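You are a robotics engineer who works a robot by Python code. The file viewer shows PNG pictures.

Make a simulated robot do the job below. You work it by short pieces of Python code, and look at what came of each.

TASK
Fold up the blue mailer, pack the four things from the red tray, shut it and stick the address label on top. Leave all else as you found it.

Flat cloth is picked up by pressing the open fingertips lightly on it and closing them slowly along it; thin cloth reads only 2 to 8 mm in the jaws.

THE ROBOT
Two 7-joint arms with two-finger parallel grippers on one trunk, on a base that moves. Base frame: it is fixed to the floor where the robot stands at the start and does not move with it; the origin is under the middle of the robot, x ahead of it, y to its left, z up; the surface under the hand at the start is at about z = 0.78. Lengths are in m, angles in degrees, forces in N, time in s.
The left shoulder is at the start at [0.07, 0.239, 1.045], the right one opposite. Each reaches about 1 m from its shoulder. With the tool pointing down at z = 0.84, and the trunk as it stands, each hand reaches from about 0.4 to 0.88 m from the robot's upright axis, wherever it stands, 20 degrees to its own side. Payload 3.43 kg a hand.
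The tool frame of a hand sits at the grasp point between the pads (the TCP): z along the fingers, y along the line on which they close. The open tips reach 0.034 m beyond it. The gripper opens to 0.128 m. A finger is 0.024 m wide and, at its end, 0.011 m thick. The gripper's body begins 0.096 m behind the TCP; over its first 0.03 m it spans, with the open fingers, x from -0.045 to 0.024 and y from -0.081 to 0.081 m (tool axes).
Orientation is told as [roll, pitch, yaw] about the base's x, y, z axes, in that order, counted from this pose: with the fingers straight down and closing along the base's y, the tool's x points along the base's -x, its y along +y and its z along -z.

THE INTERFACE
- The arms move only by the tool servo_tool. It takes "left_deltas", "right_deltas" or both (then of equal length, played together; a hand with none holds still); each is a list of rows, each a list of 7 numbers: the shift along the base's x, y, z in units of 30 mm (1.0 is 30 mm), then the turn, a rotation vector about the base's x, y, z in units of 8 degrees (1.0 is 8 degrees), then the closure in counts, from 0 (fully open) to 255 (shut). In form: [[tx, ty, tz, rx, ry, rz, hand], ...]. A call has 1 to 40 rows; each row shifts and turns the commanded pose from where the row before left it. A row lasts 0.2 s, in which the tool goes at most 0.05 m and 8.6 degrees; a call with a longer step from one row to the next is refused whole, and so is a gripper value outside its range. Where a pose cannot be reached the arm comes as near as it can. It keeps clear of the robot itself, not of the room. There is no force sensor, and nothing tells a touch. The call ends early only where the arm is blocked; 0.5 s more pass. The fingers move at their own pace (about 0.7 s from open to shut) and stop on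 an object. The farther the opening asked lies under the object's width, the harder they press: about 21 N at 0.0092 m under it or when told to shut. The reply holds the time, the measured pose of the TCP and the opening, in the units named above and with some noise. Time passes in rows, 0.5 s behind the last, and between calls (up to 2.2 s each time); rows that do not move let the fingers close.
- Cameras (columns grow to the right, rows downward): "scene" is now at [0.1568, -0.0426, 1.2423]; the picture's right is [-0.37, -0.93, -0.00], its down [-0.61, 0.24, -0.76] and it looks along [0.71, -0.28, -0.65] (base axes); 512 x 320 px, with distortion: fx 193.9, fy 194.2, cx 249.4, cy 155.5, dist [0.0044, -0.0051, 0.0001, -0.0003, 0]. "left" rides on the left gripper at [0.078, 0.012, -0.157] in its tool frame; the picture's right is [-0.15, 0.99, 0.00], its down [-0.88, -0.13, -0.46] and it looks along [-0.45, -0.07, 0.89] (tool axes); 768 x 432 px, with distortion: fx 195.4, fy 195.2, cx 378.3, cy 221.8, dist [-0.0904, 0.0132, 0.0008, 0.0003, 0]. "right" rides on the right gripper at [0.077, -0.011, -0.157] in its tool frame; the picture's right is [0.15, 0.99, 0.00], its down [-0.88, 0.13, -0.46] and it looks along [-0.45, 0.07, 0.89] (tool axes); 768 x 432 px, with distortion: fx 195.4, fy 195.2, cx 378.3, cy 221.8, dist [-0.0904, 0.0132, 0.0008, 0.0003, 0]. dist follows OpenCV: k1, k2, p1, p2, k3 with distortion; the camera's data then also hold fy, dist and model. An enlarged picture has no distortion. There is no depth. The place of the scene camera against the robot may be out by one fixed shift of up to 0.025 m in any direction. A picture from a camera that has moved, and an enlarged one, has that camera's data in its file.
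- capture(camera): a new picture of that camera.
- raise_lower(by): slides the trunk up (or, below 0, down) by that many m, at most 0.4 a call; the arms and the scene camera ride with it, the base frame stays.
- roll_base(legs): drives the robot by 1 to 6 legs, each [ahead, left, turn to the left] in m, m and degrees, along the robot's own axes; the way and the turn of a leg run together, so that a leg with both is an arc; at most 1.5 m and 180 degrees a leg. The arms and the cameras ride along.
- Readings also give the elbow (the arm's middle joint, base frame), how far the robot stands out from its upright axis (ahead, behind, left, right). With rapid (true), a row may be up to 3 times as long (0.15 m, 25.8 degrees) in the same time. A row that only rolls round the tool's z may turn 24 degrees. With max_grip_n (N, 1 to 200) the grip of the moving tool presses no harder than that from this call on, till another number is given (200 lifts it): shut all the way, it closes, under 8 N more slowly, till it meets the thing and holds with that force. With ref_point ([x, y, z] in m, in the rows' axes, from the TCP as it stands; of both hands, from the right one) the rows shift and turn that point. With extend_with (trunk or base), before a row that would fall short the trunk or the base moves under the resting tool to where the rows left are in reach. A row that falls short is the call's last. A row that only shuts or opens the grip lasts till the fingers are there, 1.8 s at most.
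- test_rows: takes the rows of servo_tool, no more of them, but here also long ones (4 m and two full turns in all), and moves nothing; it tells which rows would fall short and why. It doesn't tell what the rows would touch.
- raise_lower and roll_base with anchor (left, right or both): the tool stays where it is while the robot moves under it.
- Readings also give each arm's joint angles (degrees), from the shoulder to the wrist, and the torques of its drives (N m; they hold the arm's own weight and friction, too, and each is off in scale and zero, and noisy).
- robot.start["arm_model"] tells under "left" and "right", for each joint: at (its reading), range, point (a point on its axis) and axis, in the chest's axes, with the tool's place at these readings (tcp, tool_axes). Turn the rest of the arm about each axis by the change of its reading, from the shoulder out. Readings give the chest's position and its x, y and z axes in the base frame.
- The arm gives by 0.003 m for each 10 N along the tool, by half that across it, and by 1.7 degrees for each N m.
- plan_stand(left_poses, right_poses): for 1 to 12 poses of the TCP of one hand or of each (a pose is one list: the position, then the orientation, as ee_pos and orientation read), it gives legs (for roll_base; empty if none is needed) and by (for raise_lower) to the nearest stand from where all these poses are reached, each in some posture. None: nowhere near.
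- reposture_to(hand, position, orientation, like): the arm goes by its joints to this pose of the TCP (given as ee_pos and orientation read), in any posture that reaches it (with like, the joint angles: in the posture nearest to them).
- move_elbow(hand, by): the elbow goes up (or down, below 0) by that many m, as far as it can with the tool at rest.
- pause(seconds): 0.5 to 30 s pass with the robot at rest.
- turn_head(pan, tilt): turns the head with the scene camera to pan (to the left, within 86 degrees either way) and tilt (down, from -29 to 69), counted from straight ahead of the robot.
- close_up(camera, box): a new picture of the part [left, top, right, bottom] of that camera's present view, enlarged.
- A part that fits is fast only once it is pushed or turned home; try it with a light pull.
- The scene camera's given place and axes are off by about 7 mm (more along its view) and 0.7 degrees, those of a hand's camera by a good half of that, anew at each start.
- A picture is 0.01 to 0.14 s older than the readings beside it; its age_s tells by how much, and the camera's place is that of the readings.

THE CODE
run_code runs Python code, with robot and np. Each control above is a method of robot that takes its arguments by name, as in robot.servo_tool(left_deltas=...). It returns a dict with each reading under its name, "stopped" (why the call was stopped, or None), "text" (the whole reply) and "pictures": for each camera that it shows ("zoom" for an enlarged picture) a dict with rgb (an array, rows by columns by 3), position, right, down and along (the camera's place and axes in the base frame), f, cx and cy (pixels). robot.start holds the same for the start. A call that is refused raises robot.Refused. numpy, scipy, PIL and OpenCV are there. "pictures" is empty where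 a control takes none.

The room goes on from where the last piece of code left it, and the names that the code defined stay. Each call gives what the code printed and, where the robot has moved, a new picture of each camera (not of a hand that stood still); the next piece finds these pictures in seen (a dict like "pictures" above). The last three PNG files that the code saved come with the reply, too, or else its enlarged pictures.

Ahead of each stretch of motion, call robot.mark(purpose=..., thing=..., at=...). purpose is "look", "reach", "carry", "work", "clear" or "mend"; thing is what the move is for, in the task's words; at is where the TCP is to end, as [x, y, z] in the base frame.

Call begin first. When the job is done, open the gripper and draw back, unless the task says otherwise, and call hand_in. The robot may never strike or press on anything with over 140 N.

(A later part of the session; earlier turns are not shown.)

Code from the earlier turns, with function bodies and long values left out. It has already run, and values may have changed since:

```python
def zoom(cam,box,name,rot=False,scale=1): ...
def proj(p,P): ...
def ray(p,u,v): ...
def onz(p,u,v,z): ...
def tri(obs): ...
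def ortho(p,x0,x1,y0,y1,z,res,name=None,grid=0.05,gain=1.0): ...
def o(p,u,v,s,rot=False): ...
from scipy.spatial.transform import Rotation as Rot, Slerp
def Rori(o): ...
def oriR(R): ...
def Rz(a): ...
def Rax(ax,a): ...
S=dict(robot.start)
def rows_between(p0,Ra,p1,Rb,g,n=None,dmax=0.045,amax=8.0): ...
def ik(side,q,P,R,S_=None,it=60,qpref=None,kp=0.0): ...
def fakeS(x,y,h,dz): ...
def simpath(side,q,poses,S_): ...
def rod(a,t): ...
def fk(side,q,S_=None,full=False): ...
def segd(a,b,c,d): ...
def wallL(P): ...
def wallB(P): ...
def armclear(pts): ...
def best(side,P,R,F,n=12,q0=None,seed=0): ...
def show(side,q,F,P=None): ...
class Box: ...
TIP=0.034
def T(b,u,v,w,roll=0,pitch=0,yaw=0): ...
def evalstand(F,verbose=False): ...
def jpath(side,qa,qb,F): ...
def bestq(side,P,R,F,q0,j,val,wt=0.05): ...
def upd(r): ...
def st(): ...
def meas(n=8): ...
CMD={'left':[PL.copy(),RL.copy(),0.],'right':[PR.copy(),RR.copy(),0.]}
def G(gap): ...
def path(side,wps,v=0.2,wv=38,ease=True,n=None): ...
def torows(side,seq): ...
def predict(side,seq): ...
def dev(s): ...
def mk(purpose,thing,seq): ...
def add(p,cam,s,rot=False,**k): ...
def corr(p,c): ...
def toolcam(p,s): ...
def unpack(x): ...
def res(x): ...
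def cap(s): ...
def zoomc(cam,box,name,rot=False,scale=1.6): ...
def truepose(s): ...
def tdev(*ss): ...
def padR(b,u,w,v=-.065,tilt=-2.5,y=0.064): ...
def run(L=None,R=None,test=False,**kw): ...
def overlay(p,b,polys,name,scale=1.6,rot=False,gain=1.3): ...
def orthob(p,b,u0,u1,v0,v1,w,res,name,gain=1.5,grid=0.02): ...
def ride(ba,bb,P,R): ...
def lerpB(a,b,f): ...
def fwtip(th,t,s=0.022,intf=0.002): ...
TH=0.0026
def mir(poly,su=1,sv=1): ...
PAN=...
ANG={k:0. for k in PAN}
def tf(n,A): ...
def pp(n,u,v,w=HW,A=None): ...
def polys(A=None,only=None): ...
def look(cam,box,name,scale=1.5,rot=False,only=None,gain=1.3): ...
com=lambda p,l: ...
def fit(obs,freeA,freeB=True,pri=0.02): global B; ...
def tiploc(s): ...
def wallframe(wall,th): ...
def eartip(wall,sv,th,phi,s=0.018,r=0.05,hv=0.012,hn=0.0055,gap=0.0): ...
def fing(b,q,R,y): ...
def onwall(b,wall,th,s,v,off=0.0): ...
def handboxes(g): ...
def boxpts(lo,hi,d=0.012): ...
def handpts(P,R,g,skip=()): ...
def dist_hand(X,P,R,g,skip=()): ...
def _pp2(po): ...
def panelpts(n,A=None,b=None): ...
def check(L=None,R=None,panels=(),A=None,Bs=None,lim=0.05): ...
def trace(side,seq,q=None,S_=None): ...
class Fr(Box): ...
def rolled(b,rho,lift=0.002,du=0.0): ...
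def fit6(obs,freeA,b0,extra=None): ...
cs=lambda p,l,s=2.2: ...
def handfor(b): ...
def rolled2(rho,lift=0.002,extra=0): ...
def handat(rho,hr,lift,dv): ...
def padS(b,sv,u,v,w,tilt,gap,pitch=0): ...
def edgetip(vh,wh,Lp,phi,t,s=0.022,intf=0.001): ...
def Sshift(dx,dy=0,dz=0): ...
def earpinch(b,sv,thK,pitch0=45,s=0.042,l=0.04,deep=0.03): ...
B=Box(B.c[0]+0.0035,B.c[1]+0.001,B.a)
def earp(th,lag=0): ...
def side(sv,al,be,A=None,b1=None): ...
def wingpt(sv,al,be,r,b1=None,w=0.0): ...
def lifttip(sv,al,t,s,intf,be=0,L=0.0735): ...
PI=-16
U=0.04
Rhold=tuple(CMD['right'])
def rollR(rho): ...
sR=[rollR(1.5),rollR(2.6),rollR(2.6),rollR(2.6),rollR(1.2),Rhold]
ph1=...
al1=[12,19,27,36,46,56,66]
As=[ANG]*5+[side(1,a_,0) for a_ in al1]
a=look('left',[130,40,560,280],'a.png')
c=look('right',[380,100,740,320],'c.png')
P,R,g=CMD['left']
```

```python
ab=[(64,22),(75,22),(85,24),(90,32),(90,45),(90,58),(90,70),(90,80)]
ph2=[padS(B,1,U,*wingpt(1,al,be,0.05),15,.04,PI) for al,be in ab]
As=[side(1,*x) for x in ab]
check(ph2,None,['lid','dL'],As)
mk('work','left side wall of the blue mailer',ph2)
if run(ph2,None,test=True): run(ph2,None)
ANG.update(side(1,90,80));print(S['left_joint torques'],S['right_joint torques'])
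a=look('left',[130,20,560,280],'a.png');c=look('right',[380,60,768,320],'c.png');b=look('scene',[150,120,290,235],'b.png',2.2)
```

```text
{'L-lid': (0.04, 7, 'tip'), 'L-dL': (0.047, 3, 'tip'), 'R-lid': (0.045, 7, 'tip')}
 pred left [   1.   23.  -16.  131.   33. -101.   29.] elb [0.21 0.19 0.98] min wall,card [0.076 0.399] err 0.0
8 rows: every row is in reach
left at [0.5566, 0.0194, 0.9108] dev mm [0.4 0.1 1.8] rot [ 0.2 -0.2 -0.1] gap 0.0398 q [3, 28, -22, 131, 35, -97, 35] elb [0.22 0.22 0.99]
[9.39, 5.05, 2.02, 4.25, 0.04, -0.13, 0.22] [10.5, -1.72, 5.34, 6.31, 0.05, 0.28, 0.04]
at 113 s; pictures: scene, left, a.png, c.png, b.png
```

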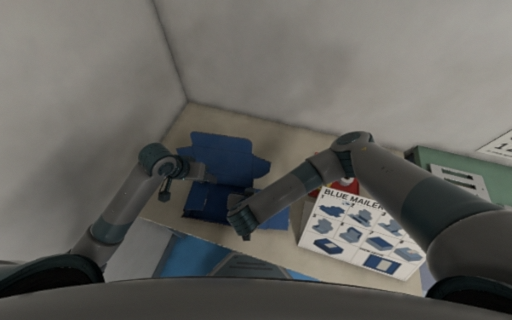

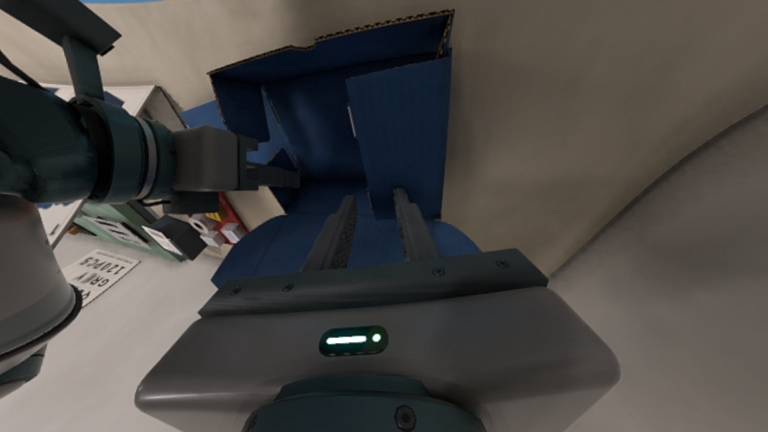

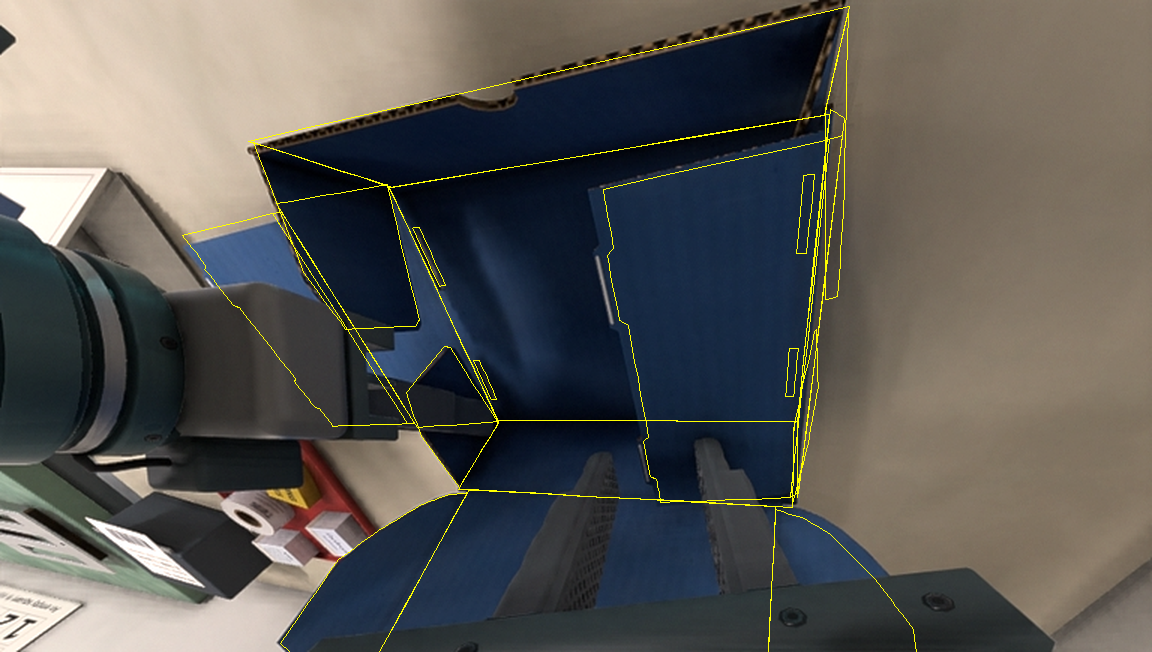

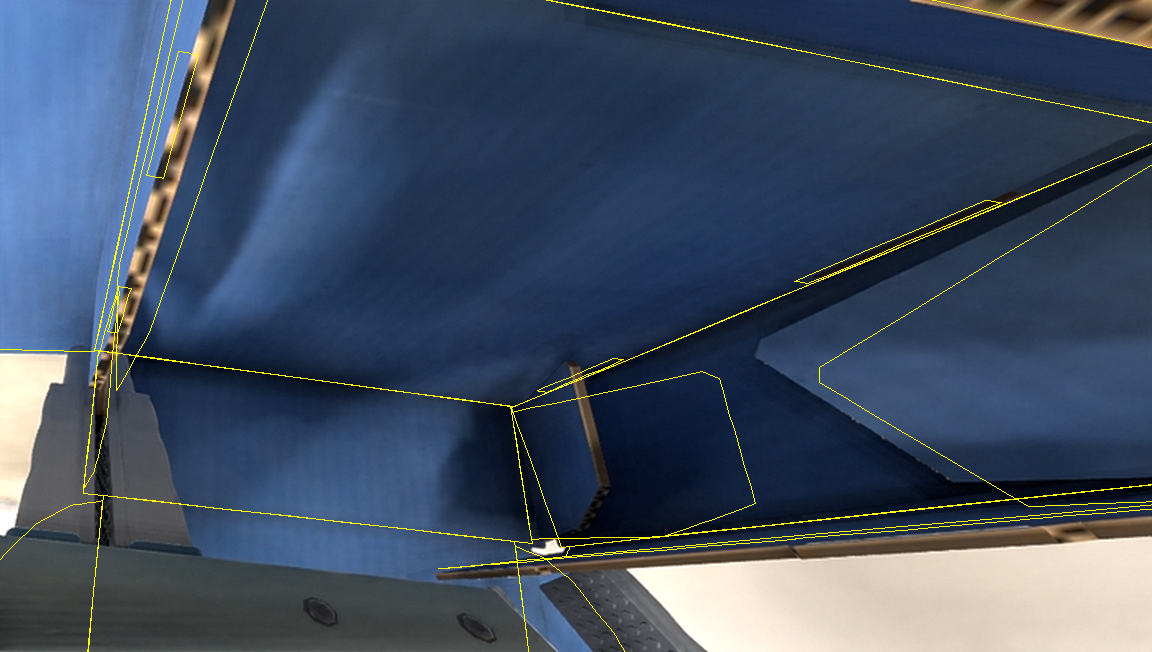

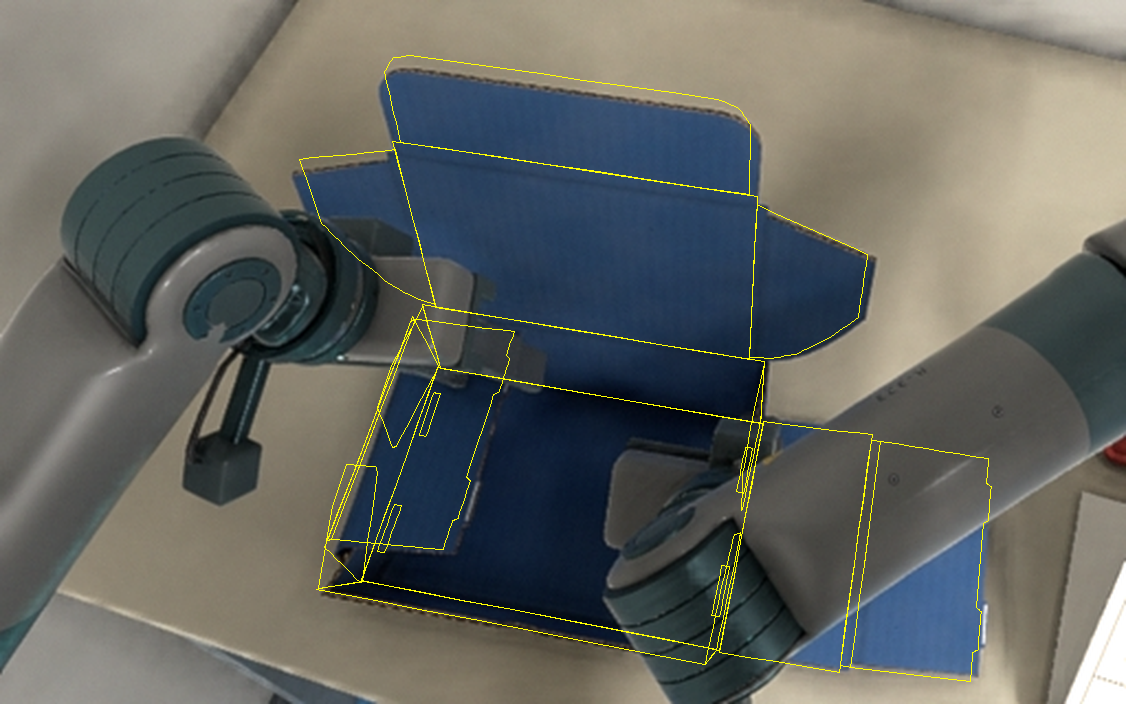

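```python
ANG['eKL']=125;ANG['eFL']=100
fit(com(c,[((572,364),'eKL',(.081,.186)),((603,486),'eKL',(.132,.1875)),((756,352),'eFL',(-.082,.186)),((950,481),'eFL',(-.132,.1875)),((440,575),'iL',(.071,.2705)),((512,405),'base',(.0765,.1155))])+com(a,[((588,189),'iL',(-.071,.2705)),((657,502),'iL',(.071,.2705)),((826,131),'iL',(-.074,.199)),((793,503),'iL',(.074,.199)),((250,149),'F',(-.1495,-.1155)),((516,80),'F',(-.1495,.011)),((190,241),'iR',(-.071,-.2705)),((496,421),'base',(.0765,-.1155)),((459,489),'K',(.1495,-.1155))]),['K','eKL','eFL','F','oL','iL'])
overlay(a,B,polys(),'a.png',1.5);overlay(c,B,polys(),'c.png',1.5)
P,R,g=CMD['left'];print('pad',B.loc(P+R@np.array([0,.02,TIP])),'edge',pp('iL',.04,.2705),'root',pp('iL',0,.199))
print('ear corners',pp('eFL',-.1445,.1625).round(4),pp('eKL',.1445,.1625).round(4))
```

```text
B [ 0.5262 -0.0351] 1.44 {'K': 81.7, 'eKL': 124.2, 'eFL': 109.7, 'F': 70.9, 'oL': 90.7, 'iL': 37.5} res mm [0.2 0.5 0.4 0.4 0.5 0.8 2.5 1.8 1.2 4.3 0.9 1.2 2.3 3.6 0.6]
pad [0.04087119 0.06436878 0.09124195] edge [0.04       0.04235629 0.09579826] root [0.         0.11235493 0.08122291]
ear corners [-0.0569  0.0997  0.08  ] [0.0478 0.0891 0.0742]
at 113 s; pictures: a.png, c.png
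```

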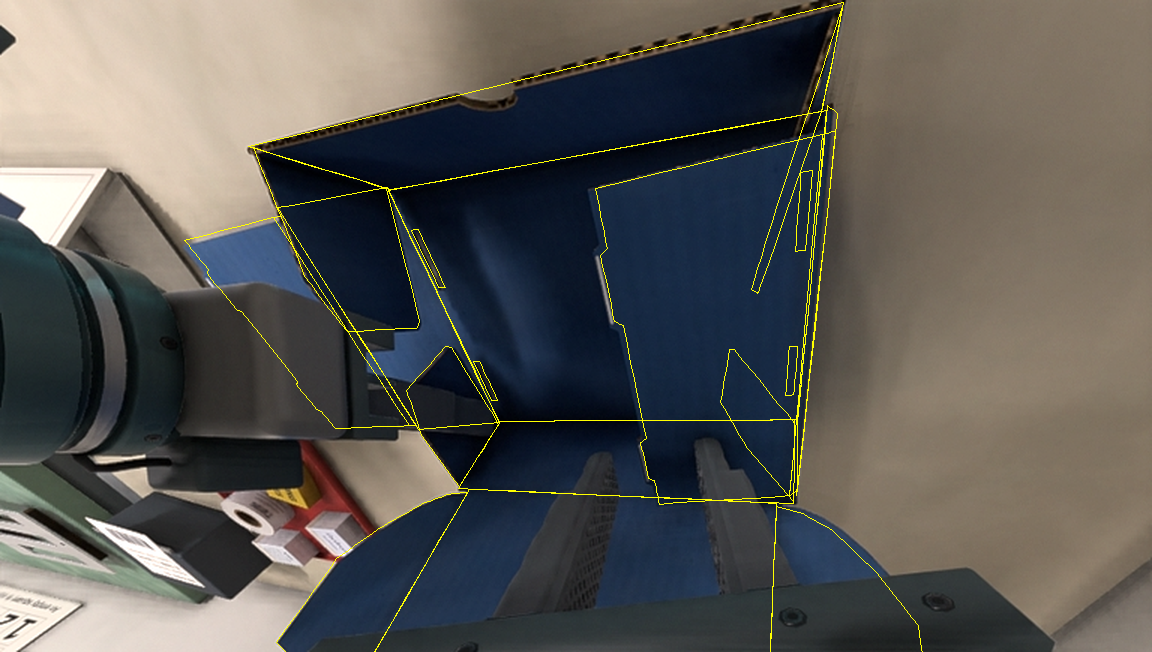

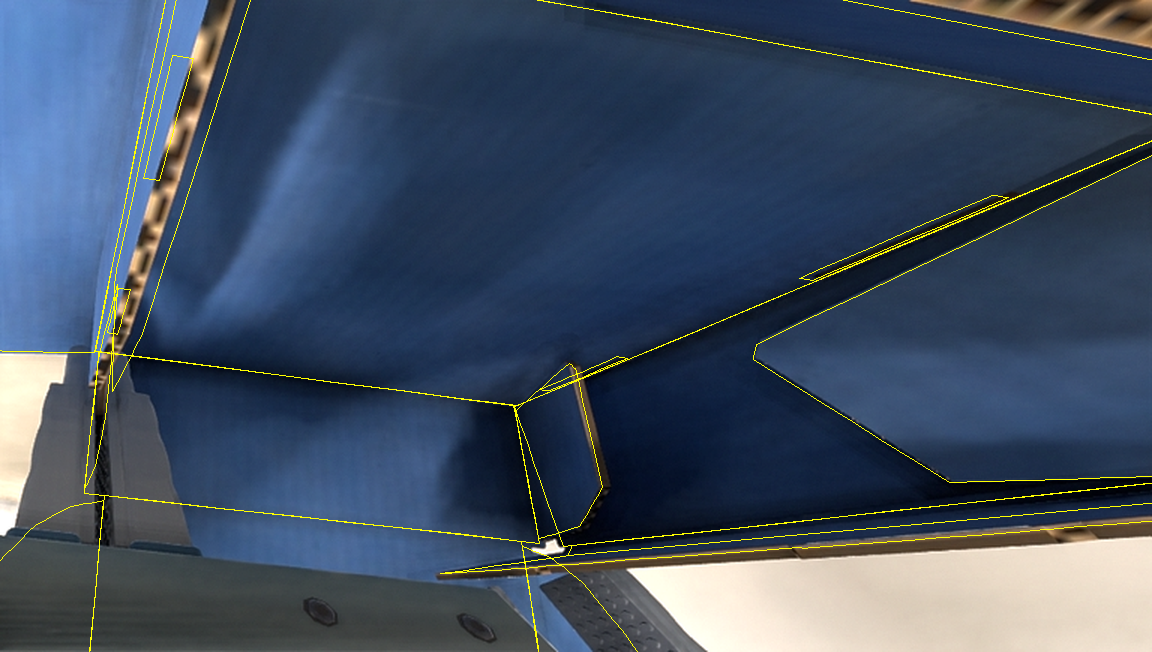

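```python
import inspect
st()
print(ANG)
print(CMD)
```

```text
left [0.5566, 0.0194, 0.9108] [-15.4, -15.7, 4.9] gap 0.0398 q [2.7, 28.4, -21.5, 131.4, 35.0, -97.2, 35.1] elb [0.2178, 0.2219, 0.9941]
right [0.5672, -0.1494, 0.8301] [0.2, -38.3, 0.9] gap 0.0021 q [56.4, 5.1, -121.9, 111.4, 15.4, -100.7, 130.5] elb [0.6104, -0.4122, 1.1224]
t 112.9 base [0.164, -0.226, 8.0] chest [0.1618, -0.2243, 1.3745]
{'base': 0.0, 'F': np.float64(70.94473033765532), 'K': np.float64(81.72726271409223), 'lid': np.float64(-1.2731579796360353), 'tuck': 0.0, 'eFL': np.float64(109.69206797851288), 'eKL': np.float64(124.19239337999778), 'oL': np.float64(90.69294536031977), 'sL': 40.0, 'iL': np.float64(37.544802715475), 'dL': np.float64(-1.419389230794651), 'eFR': np.float64(87.6993367537538), 'eKR': 90, 'oR': np.float64(7.2597988359443075), 'sR': 0, 'iR': 0.0, 'dR': np.float64(3.9210606841402273)}
{'left': [array([0.55622813, 0.01925956, 0.90898758]), array([[-0.96010555, -0.0142396 ,  0.27927509],
       [-0.08550329,  0.96582086, -0.24470238],
       [-0.26624524, -0.25881905, -0.9285075 ]]), 175.3125], 'right': [array([ 0.56662385, -0.14912634,  0.82674755]), array([[-0.78783843, -0.02091227,  0.61552684],
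       [-0.01647909,  0.99978131,  0.01287488],
       [-0.61566148,  0.        , -0.78801075]]), 255.0]}
at 113 s; pictures: none, as the robot has not moved
```

```python
pR=look('right',[200,60,520,300],'a.png')
pS=look('scene',[130,60,350,230],'b.png',scale=2.2)
pL=look('left',[220,120,560,400],'c.png')
```

```text
at 113 s; pictures: a.png, b.png, c.png
```

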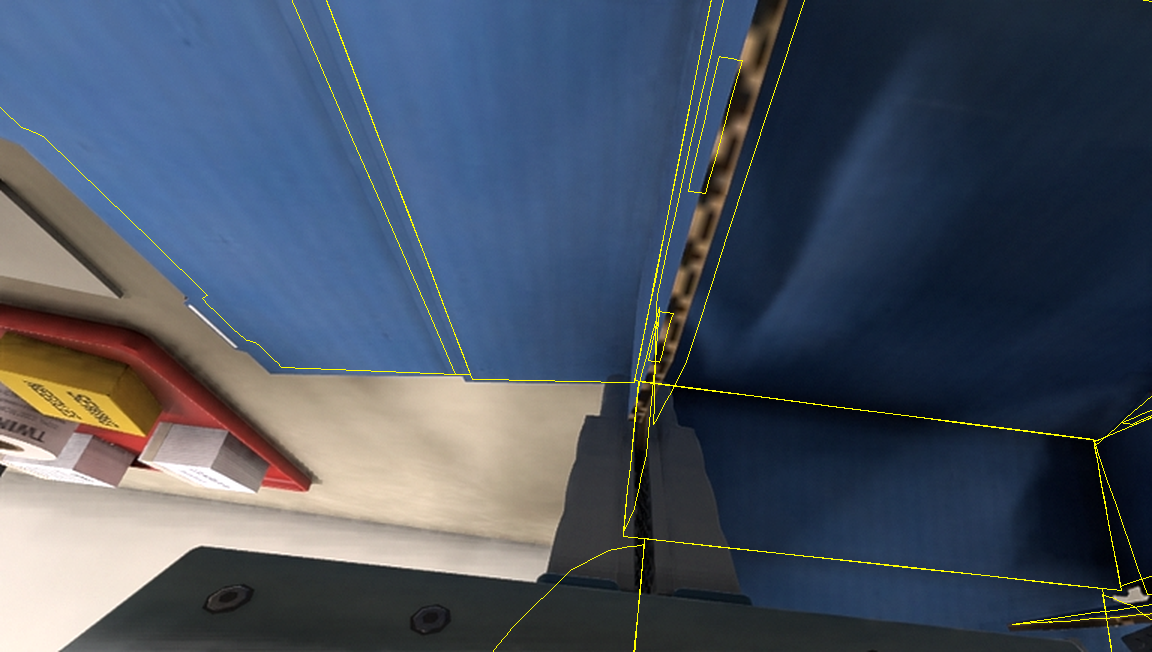

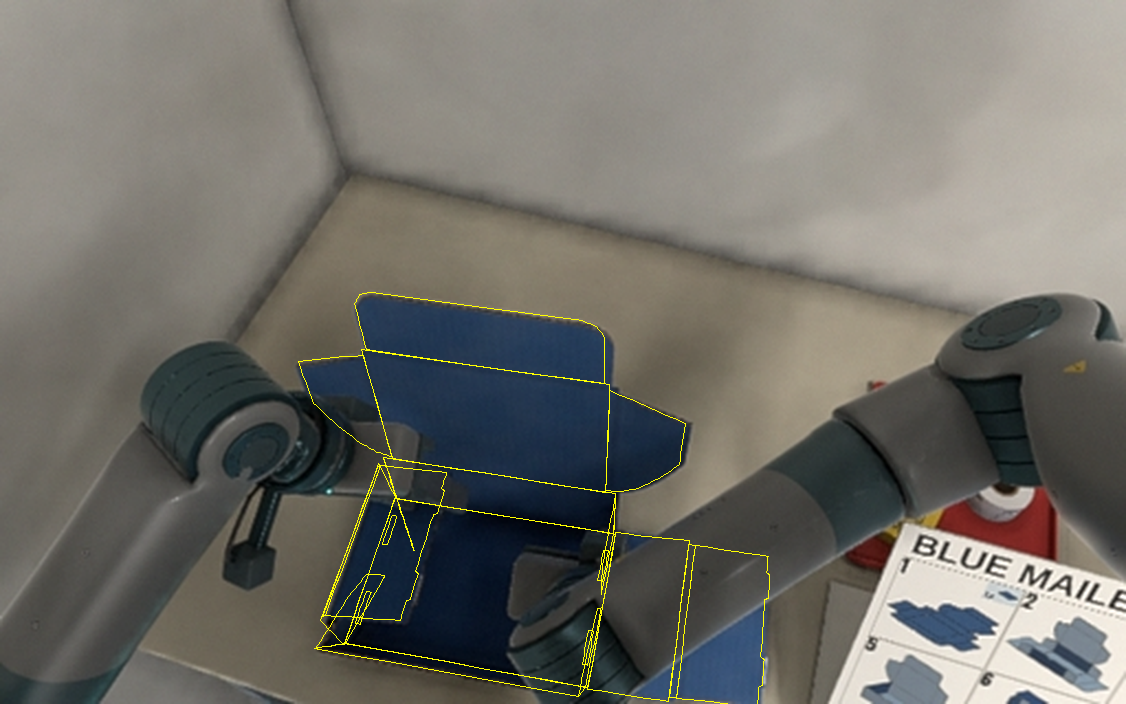

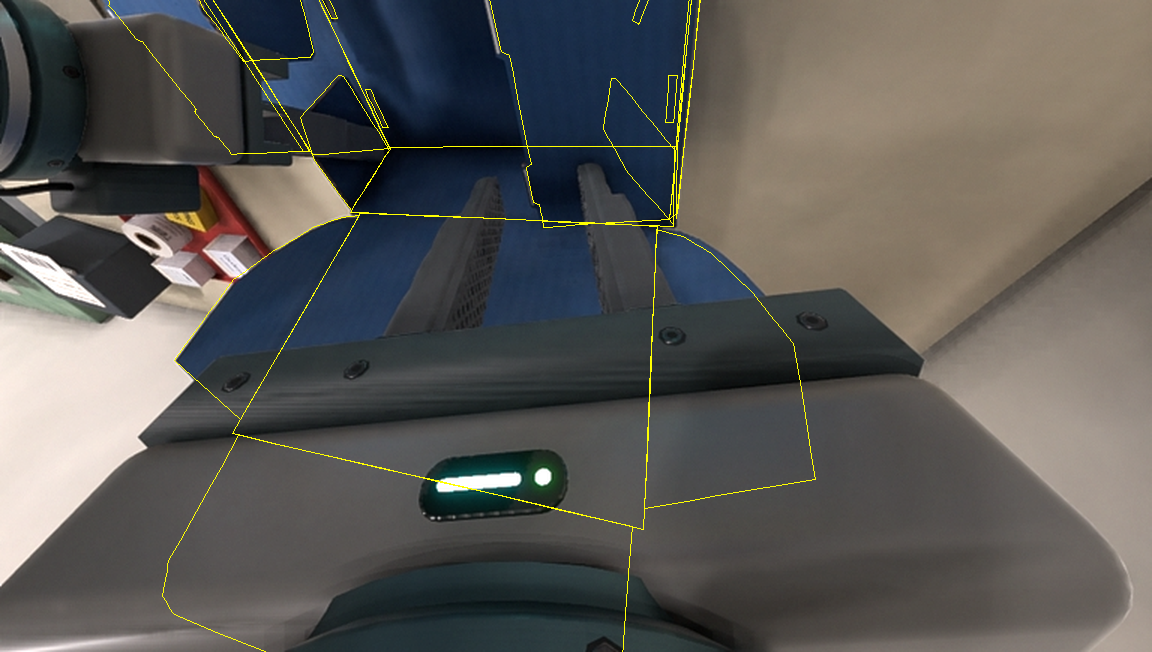

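```python
pR=look('right',[480,40,768,330],'a.png',gain=2.0)
pR2=look('right',[330,0,768,330],'b.png',gain=2.0)
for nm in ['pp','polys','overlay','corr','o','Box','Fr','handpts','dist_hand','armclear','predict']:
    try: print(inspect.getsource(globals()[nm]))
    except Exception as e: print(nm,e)
print(PAN)
```

```text
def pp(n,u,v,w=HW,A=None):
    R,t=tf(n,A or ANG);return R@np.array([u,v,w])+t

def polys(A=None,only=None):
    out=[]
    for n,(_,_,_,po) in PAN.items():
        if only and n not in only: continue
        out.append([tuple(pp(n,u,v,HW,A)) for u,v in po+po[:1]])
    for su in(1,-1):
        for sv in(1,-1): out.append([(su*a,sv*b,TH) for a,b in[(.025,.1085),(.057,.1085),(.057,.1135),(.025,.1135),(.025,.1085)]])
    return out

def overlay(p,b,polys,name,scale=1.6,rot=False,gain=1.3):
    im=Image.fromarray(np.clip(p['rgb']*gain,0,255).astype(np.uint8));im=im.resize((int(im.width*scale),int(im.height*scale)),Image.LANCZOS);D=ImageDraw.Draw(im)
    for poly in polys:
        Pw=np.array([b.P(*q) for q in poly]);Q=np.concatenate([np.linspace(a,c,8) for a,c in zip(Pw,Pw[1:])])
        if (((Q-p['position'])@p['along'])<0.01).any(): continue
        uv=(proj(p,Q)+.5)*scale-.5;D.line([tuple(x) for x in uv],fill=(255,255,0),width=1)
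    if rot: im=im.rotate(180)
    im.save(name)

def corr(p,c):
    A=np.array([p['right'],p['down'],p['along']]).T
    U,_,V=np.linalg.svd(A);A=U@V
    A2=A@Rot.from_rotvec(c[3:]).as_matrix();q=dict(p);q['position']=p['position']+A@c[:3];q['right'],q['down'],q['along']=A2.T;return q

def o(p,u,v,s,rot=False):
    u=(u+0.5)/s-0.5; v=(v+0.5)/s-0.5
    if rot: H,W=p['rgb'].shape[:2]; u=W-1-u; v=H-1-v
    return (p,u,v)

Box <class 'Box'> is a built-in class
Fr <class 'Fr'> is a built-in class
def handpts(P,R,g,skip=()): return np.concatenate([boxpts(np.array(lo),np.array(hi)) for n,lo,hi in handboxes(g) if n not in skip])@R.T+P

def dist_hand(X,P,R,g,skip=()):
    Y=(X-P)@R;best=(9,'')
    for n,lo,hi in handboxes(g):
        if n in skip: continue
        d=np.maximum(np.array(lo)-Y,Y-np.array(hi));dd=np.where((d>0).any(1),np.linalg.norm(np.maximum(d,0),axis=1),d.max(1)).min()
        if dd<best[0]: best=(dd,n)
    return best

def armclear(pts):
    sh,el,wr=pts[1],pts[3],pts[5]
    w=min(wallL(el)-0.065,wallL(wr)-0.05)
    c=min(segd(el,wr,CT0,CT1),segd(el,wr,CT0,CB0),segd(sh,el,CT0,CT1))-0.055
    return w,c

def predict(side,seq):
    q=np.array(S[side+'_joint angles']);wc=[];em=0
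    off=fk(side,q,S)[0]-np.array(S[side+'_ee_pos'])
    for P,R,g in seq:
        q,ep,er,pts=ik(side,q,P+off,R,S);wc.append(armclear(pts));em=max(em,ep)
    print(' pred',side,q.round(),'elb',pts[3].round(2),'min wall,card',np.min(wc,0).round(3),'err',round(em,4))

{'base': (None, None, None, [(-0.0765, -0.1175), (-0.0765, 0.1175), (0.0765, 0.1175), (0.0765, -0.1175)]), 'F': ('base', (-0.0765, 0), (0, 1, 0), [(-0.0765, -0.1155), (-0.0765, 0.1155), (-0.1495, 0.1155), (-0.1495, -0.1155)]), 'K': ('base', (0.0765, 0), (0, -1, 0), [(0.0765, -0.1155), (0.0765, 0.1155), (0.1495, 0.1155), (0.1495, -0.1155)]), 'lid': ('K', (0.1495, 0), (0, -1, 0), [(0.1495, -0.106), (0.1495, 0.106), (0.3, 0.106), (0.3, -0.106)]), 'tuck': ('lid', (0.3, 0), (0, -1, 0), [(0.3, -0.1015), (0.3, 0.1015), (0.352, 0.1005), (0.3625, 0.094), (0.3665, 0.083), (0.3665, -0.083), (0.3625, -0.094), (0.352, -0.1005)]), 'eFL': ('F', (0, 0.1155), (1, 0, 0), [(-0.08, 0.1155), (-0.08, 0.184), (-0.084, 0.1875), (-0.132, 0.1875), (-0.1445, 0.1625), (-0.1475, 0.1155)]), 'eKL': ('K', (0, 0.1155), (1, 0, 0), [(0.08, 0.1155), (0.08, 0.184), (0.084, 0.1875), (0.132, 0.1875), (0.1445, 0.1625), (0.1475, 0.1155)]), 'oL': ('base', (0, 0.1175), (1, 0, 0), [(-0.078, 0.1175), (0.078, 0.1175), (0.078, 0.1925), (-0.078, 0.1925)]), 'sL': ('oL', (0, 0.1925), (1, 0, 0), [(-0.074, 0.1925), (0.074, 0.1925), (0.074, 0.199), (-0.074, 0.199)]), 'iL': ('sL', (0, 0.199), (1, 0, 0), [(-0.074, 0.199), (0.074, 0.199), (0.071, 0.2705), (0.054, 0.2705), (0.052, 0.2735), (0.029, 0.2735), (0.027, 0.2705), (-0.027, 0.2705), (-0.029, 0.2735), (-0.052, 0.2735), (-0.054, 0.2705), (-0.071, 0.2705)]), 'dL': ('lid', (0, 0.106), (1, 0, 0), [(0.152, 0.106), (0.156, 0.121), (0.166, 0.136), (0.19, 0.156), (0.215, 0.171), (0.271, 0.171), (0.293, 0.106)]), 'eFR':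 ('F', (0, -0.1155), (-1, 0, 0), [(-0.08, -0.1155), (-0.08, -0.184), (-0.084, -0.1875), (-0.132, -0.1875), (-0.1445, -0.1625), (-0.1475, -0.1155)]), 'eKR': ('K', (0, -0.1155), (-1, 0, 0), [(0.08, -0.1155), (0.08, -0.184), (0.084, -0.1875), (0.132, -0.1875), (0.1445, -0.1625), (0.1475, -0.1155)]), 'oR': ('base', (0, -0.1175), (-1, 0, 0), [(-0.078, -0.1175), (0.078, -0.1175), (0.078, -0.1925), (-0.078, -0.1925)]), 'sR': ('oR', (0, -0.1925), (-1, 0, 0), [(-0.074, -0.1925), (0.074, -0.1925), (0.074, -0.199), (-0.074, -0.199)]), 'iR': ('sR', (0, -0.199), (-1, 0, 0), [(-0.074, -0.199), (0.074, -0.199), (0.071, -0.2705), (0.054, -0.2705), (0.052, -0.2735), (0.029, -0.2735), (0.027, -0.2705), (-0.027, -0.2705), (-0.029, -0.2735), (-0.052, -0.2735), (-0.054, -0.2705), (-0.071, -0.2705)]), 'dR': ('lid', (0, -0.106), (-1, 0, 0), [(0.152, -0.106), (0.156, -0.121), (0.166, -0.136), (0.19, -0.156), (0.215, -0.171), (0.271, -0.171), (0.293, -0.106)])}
at 113 s; pictures: a.png, b.png
```

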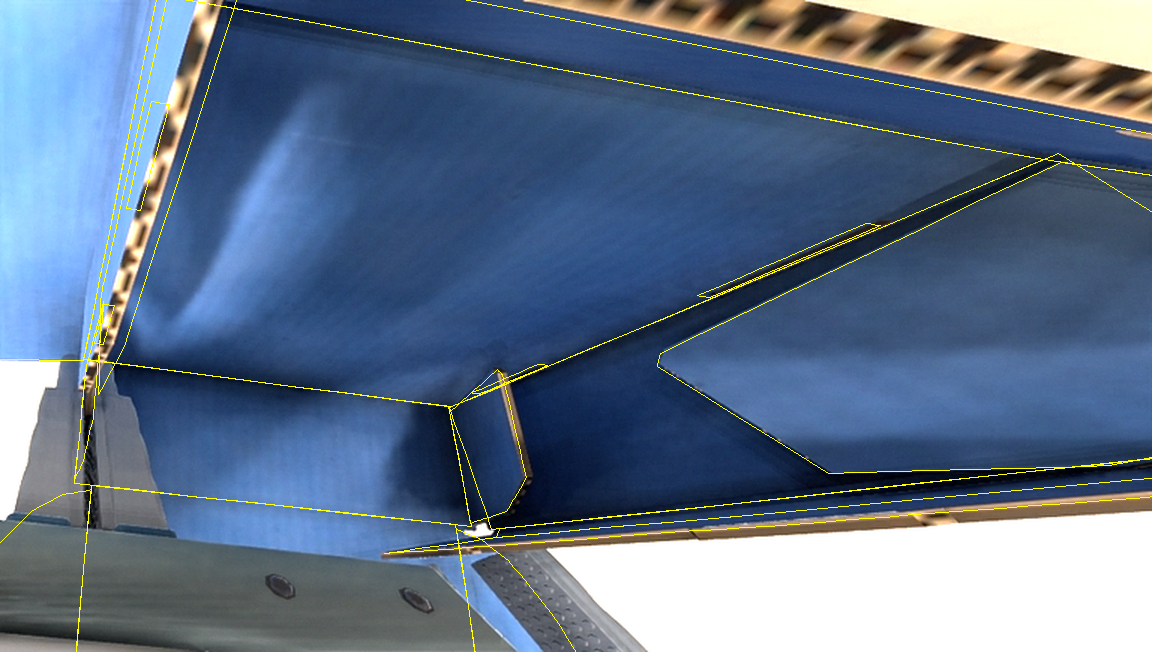

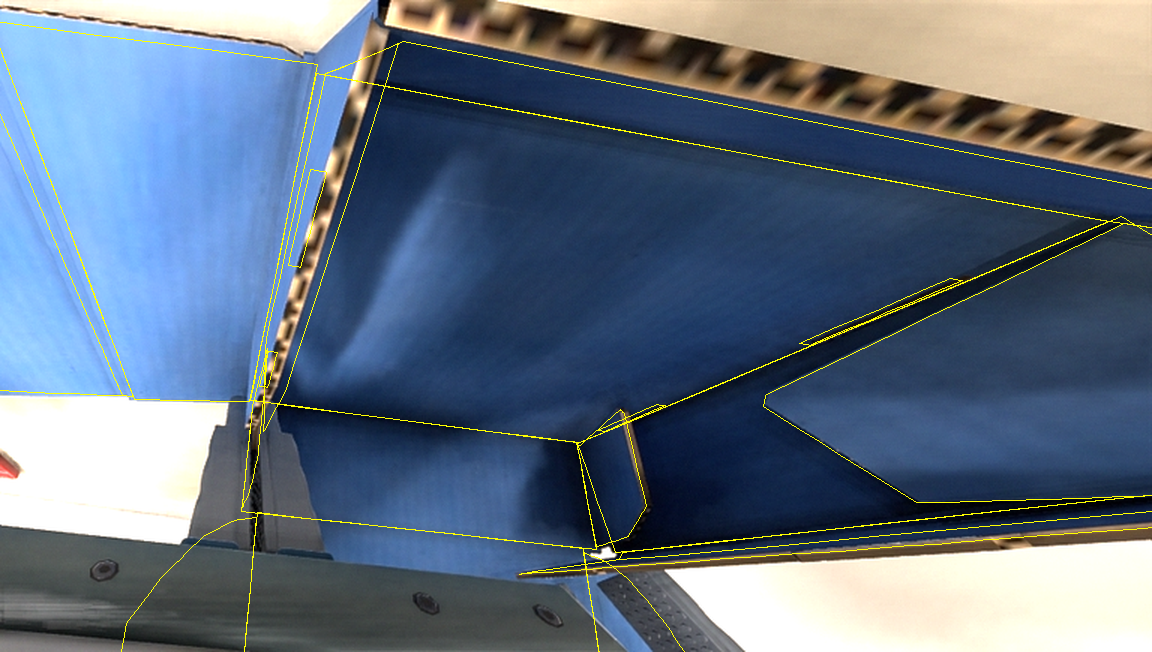

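```python
def rotB(P,R,u,w,deg,b=None):
    b=b or B; ax=b.P(0,1,0)-b.P(0,0,0); c=b.P(u,0,w); Q=Rot.from_rotvec(ax*np.radians(deg)).as_matrix(); return c+Q@(P-c),Q@R
def padloc(side,y,x=0,src=None):
    P,R,g=src or CMD[side]; gap=0.128*(1-g/255); return B.loc(P+R@np.array([x,y*gap/2,TIP])).round(4)
print('Lpad',padloc('left',1),'Rpad',padloc('left',-1))
u0,v0,w0=padloc('left',1)
gaps=[0.04,0.036,0.031,0.026,0.021,0.016,0.011,0.006,0.002]
L=[]
dv=[0.002,0.0045,0.006,0.006,0.006,0.006,0.006,0.006,0.006,0.006]
ga=gaps[1:]+[gaps[-1]];gg=gaps
for i in range(len(gg)):
    P,R,_=padS(B,1,u0,v0+dv[i],w0-0.001*min(1,i/3),15,ga[i],-16);L.append((P,R,G(gg[i])))
P,R,g=CMD['right']
Rr=[(*rotB(P,R,0.0765,0.0013,-a),g) for a in (1,2,3,4)]
print([B.loc(x[0]).round(4) for x in Rr],oriR(Rr[-1][1]))
check(L,Rr,panels=('F','eFR','lid','dL','K'))
run(L,Rr,test=True)
```

```text
Lpad [0.0409 0.0644 0.0912] Rpad [0.0405 0.0257 0.1016]
[array([ 0.0368, -0.115 ,  0.0451]), array([ 0.036 , -0.115 ,  0.0444]), array([ 0.0353, -0.115 ,  0.0436]), array([ 0.0345, -0.115 ,  0.0429])] [ 2.26411796e-02 -4.19999624e+01  1.18370955e+00]
{'L-lid': (0.037, 8, 'tip'), 'L-dL': (0.043, 7, 'tip'), 'L-K': (0.038, 2, 'tip'), 'R-table(body)': (0.035, 8, ''), 'R-F': (0.037, 3, 'cam'), 'R-eFR': (0.01, 3, 'fin'), 'R-lid': (0.045, 0, 'tip'), 'R-K': (0.012, 0, 'tip')}
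 pred left [  1.  31. -19. 130.  37. -95.  34.] elb [0.2  0.24 1.  ] min wall,card [0.086 0.402] err 0.0
 pred right [  55.    4. -124.  110.   12. -103.  132.] elb [ 0.6  -0.4   1.12] min wall,card [0.468 0.011] err 0.0
9 rows: every row is in reach
at 113 s; pictures: scene
```

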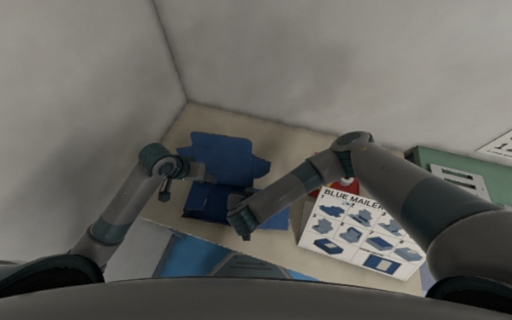

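```python
mk('work','blue mailer',L)
run(L,Rr)
pR=look('right',[330,0,768,330],'b.png',gain=2.0)
pL=look('left',[260,60,560,300],'c.png',gain=1.6)
```

```text
left at [0.5565, 0.0432, 0.9046] dev mm [ 0.7 -0.3  1.6] rot [-0.6 -0.2 -0.5] gap 0.0 q [1, 31, -19, 130, 38, -94, 33] elb [0.2  0.24 1.  ]
right at [0.5635, -0.1503, 0.8286] dev mm [-0.1 -1.1  4.7] rot [ 0.1 -0.3 -0.3] gap 0.0021 q [55, 4, -124, 111, 11, -104, 132] elb [ 0.6  -0.4   1.11]
at 116 s; pictures: scene, right, left, b.png, c.png
```

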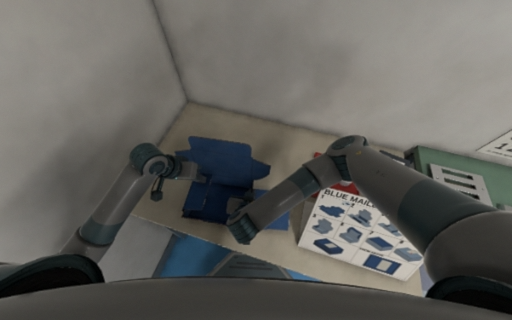

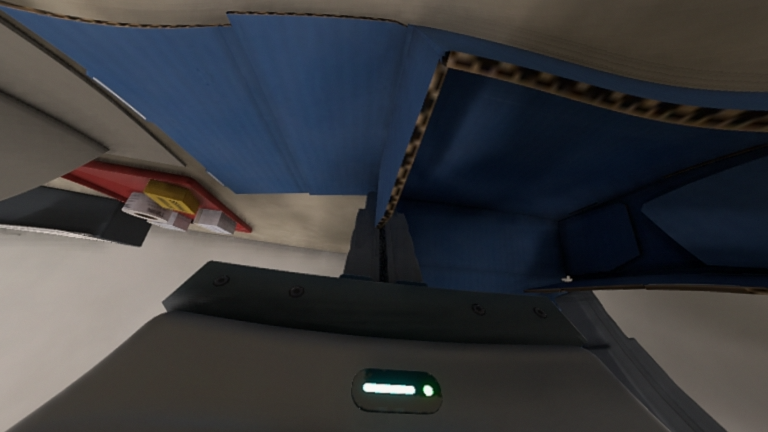

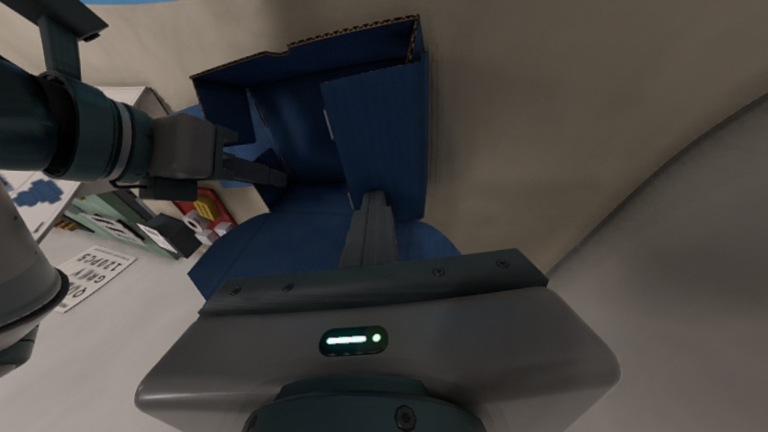

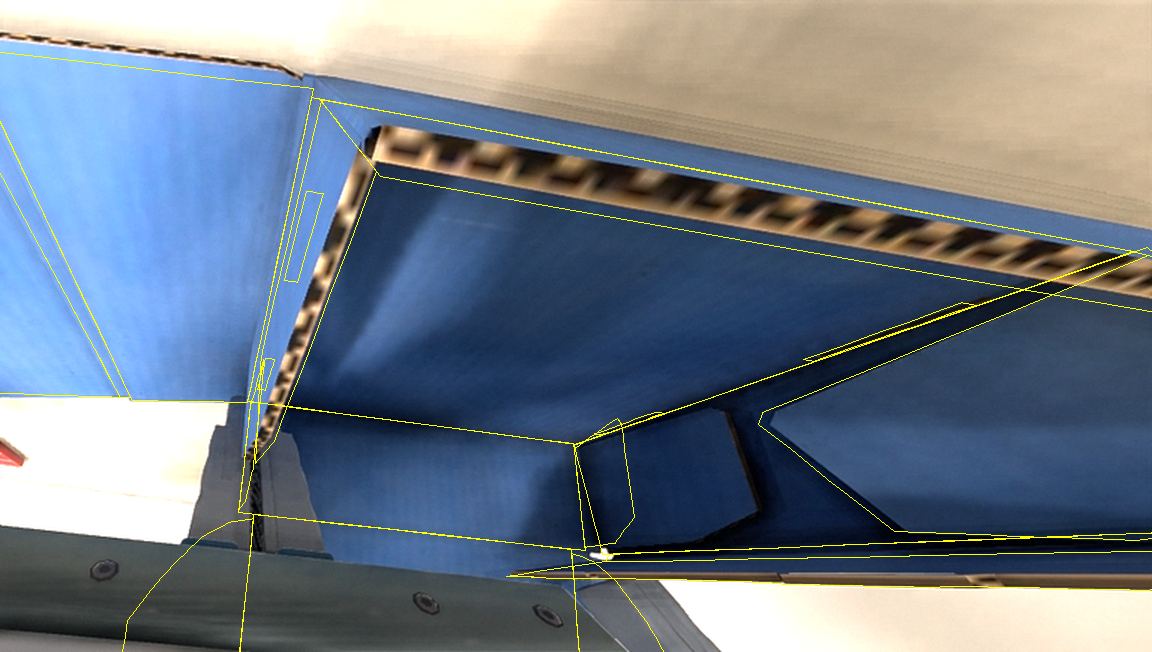

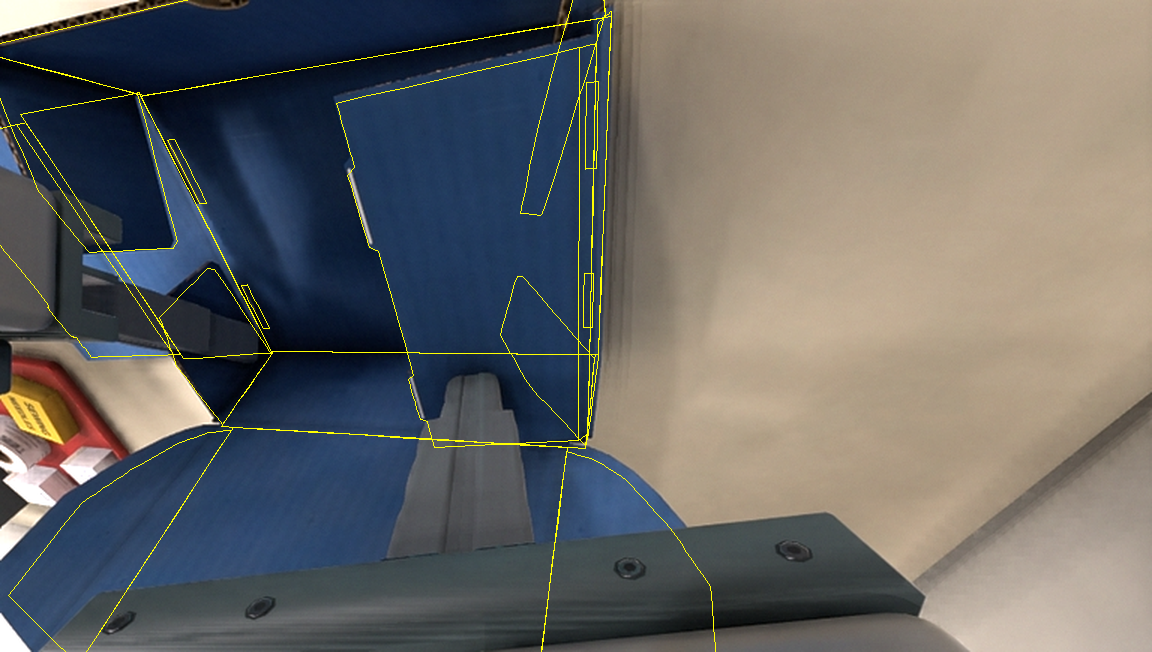

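```python
pL1=look('left',[300,0,460,110],'a.png',gain=2.0)
pL2=look('left',[320,160,460,250],'c.png',gain=2.0)
```

```text
at 116 s; pictures: a.png, c.png
```

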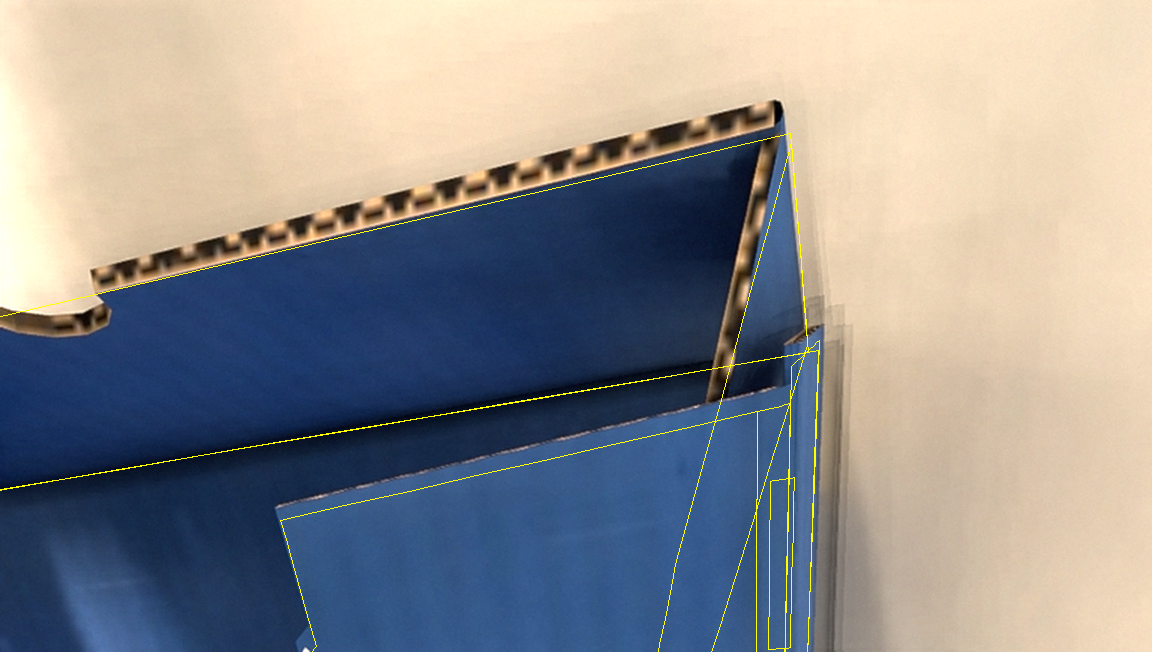

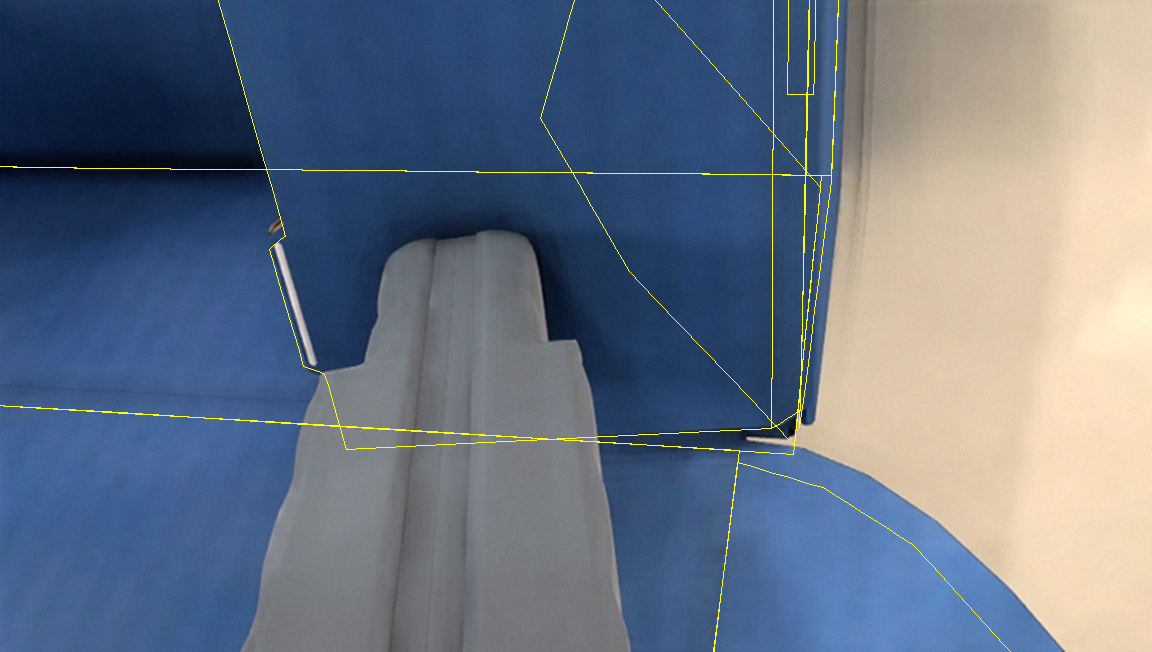

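```python
obs=com(pL1,[((775,112),'F',(-0.1495,0.1155)),((277,508),'iL',(-0.071,0.2705)),((803,335),'oL',(-0.078,0.1925))])
obs+=com(pL2,[((808,420),'oL',(0.078,0.1925)),((277,244),'iL',(0.029,0.2735)),((315,363),'iL',(0.052,0.2735))])
obs+=com(pR,[((577,443),'base',(0.0765,0.1175)),((305,78),'base',(-0.0765,-0.1175)),((728,411),'eKL',(0.084,0.1875)),((762,508),'eKL',(0.132,0.1875)),((762,421),'eFL',(-0.084,0.1875)),((510,577),'iL',(0.071,0.2705)),((378,142),'F',(-0.1495,-0.1155))])
obs+=com(pL,[((138,94),'base',(-0.0765,-0.1175)),((272,352),'base',(0.0765,-0.1175)),((222,422),'K',(0.1495,-0.1155))])
ANG['eKL']=95
fit(obs,['F','K','eKL','eFL','oL','sL','iL'])
for n,q in [('eFL',(-0.1445,0.1625)),('eKL',(0.1445,0.1625)),('oL',(0,0.1925)),('iL',(0,0.199)),('iL',(0,0.2705))]: print(n,pp(n,*q).round(4))
pR3=look('right',[560,150,768,330],'a.png',gain=2.5)
overlay(pR,B,polys(),'b.png',1.5,False,2.0)
print(padloc('left',1))
```

```text
B [ 0.5252 -0.0359] 1.87 {'F': 69.9, 'K': 86.8, 'eKL': 91.2, 'eFL': 112.9, 'oL': 89.1, 'sL': 44.9, 'iL': 33.8} res mm [1.1 0.5 1.3 0.6 0.3 0.7 1.1 2.9 0.6 1.2 0.2 0.8 0.9 1.  0.8 4.2]
eFL [-0.0592  0.0972  0.08  ]
eKL [0.0334 0.1145 0.0718]
oL [0.     0.1187 0.0763]
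iL [0.     0.1142 0.081 ]
iL [0.     0.0443 0.0962]
[0.0425 0.0708 0.0902]
at 116 s; pictures: a.png, b.png
```

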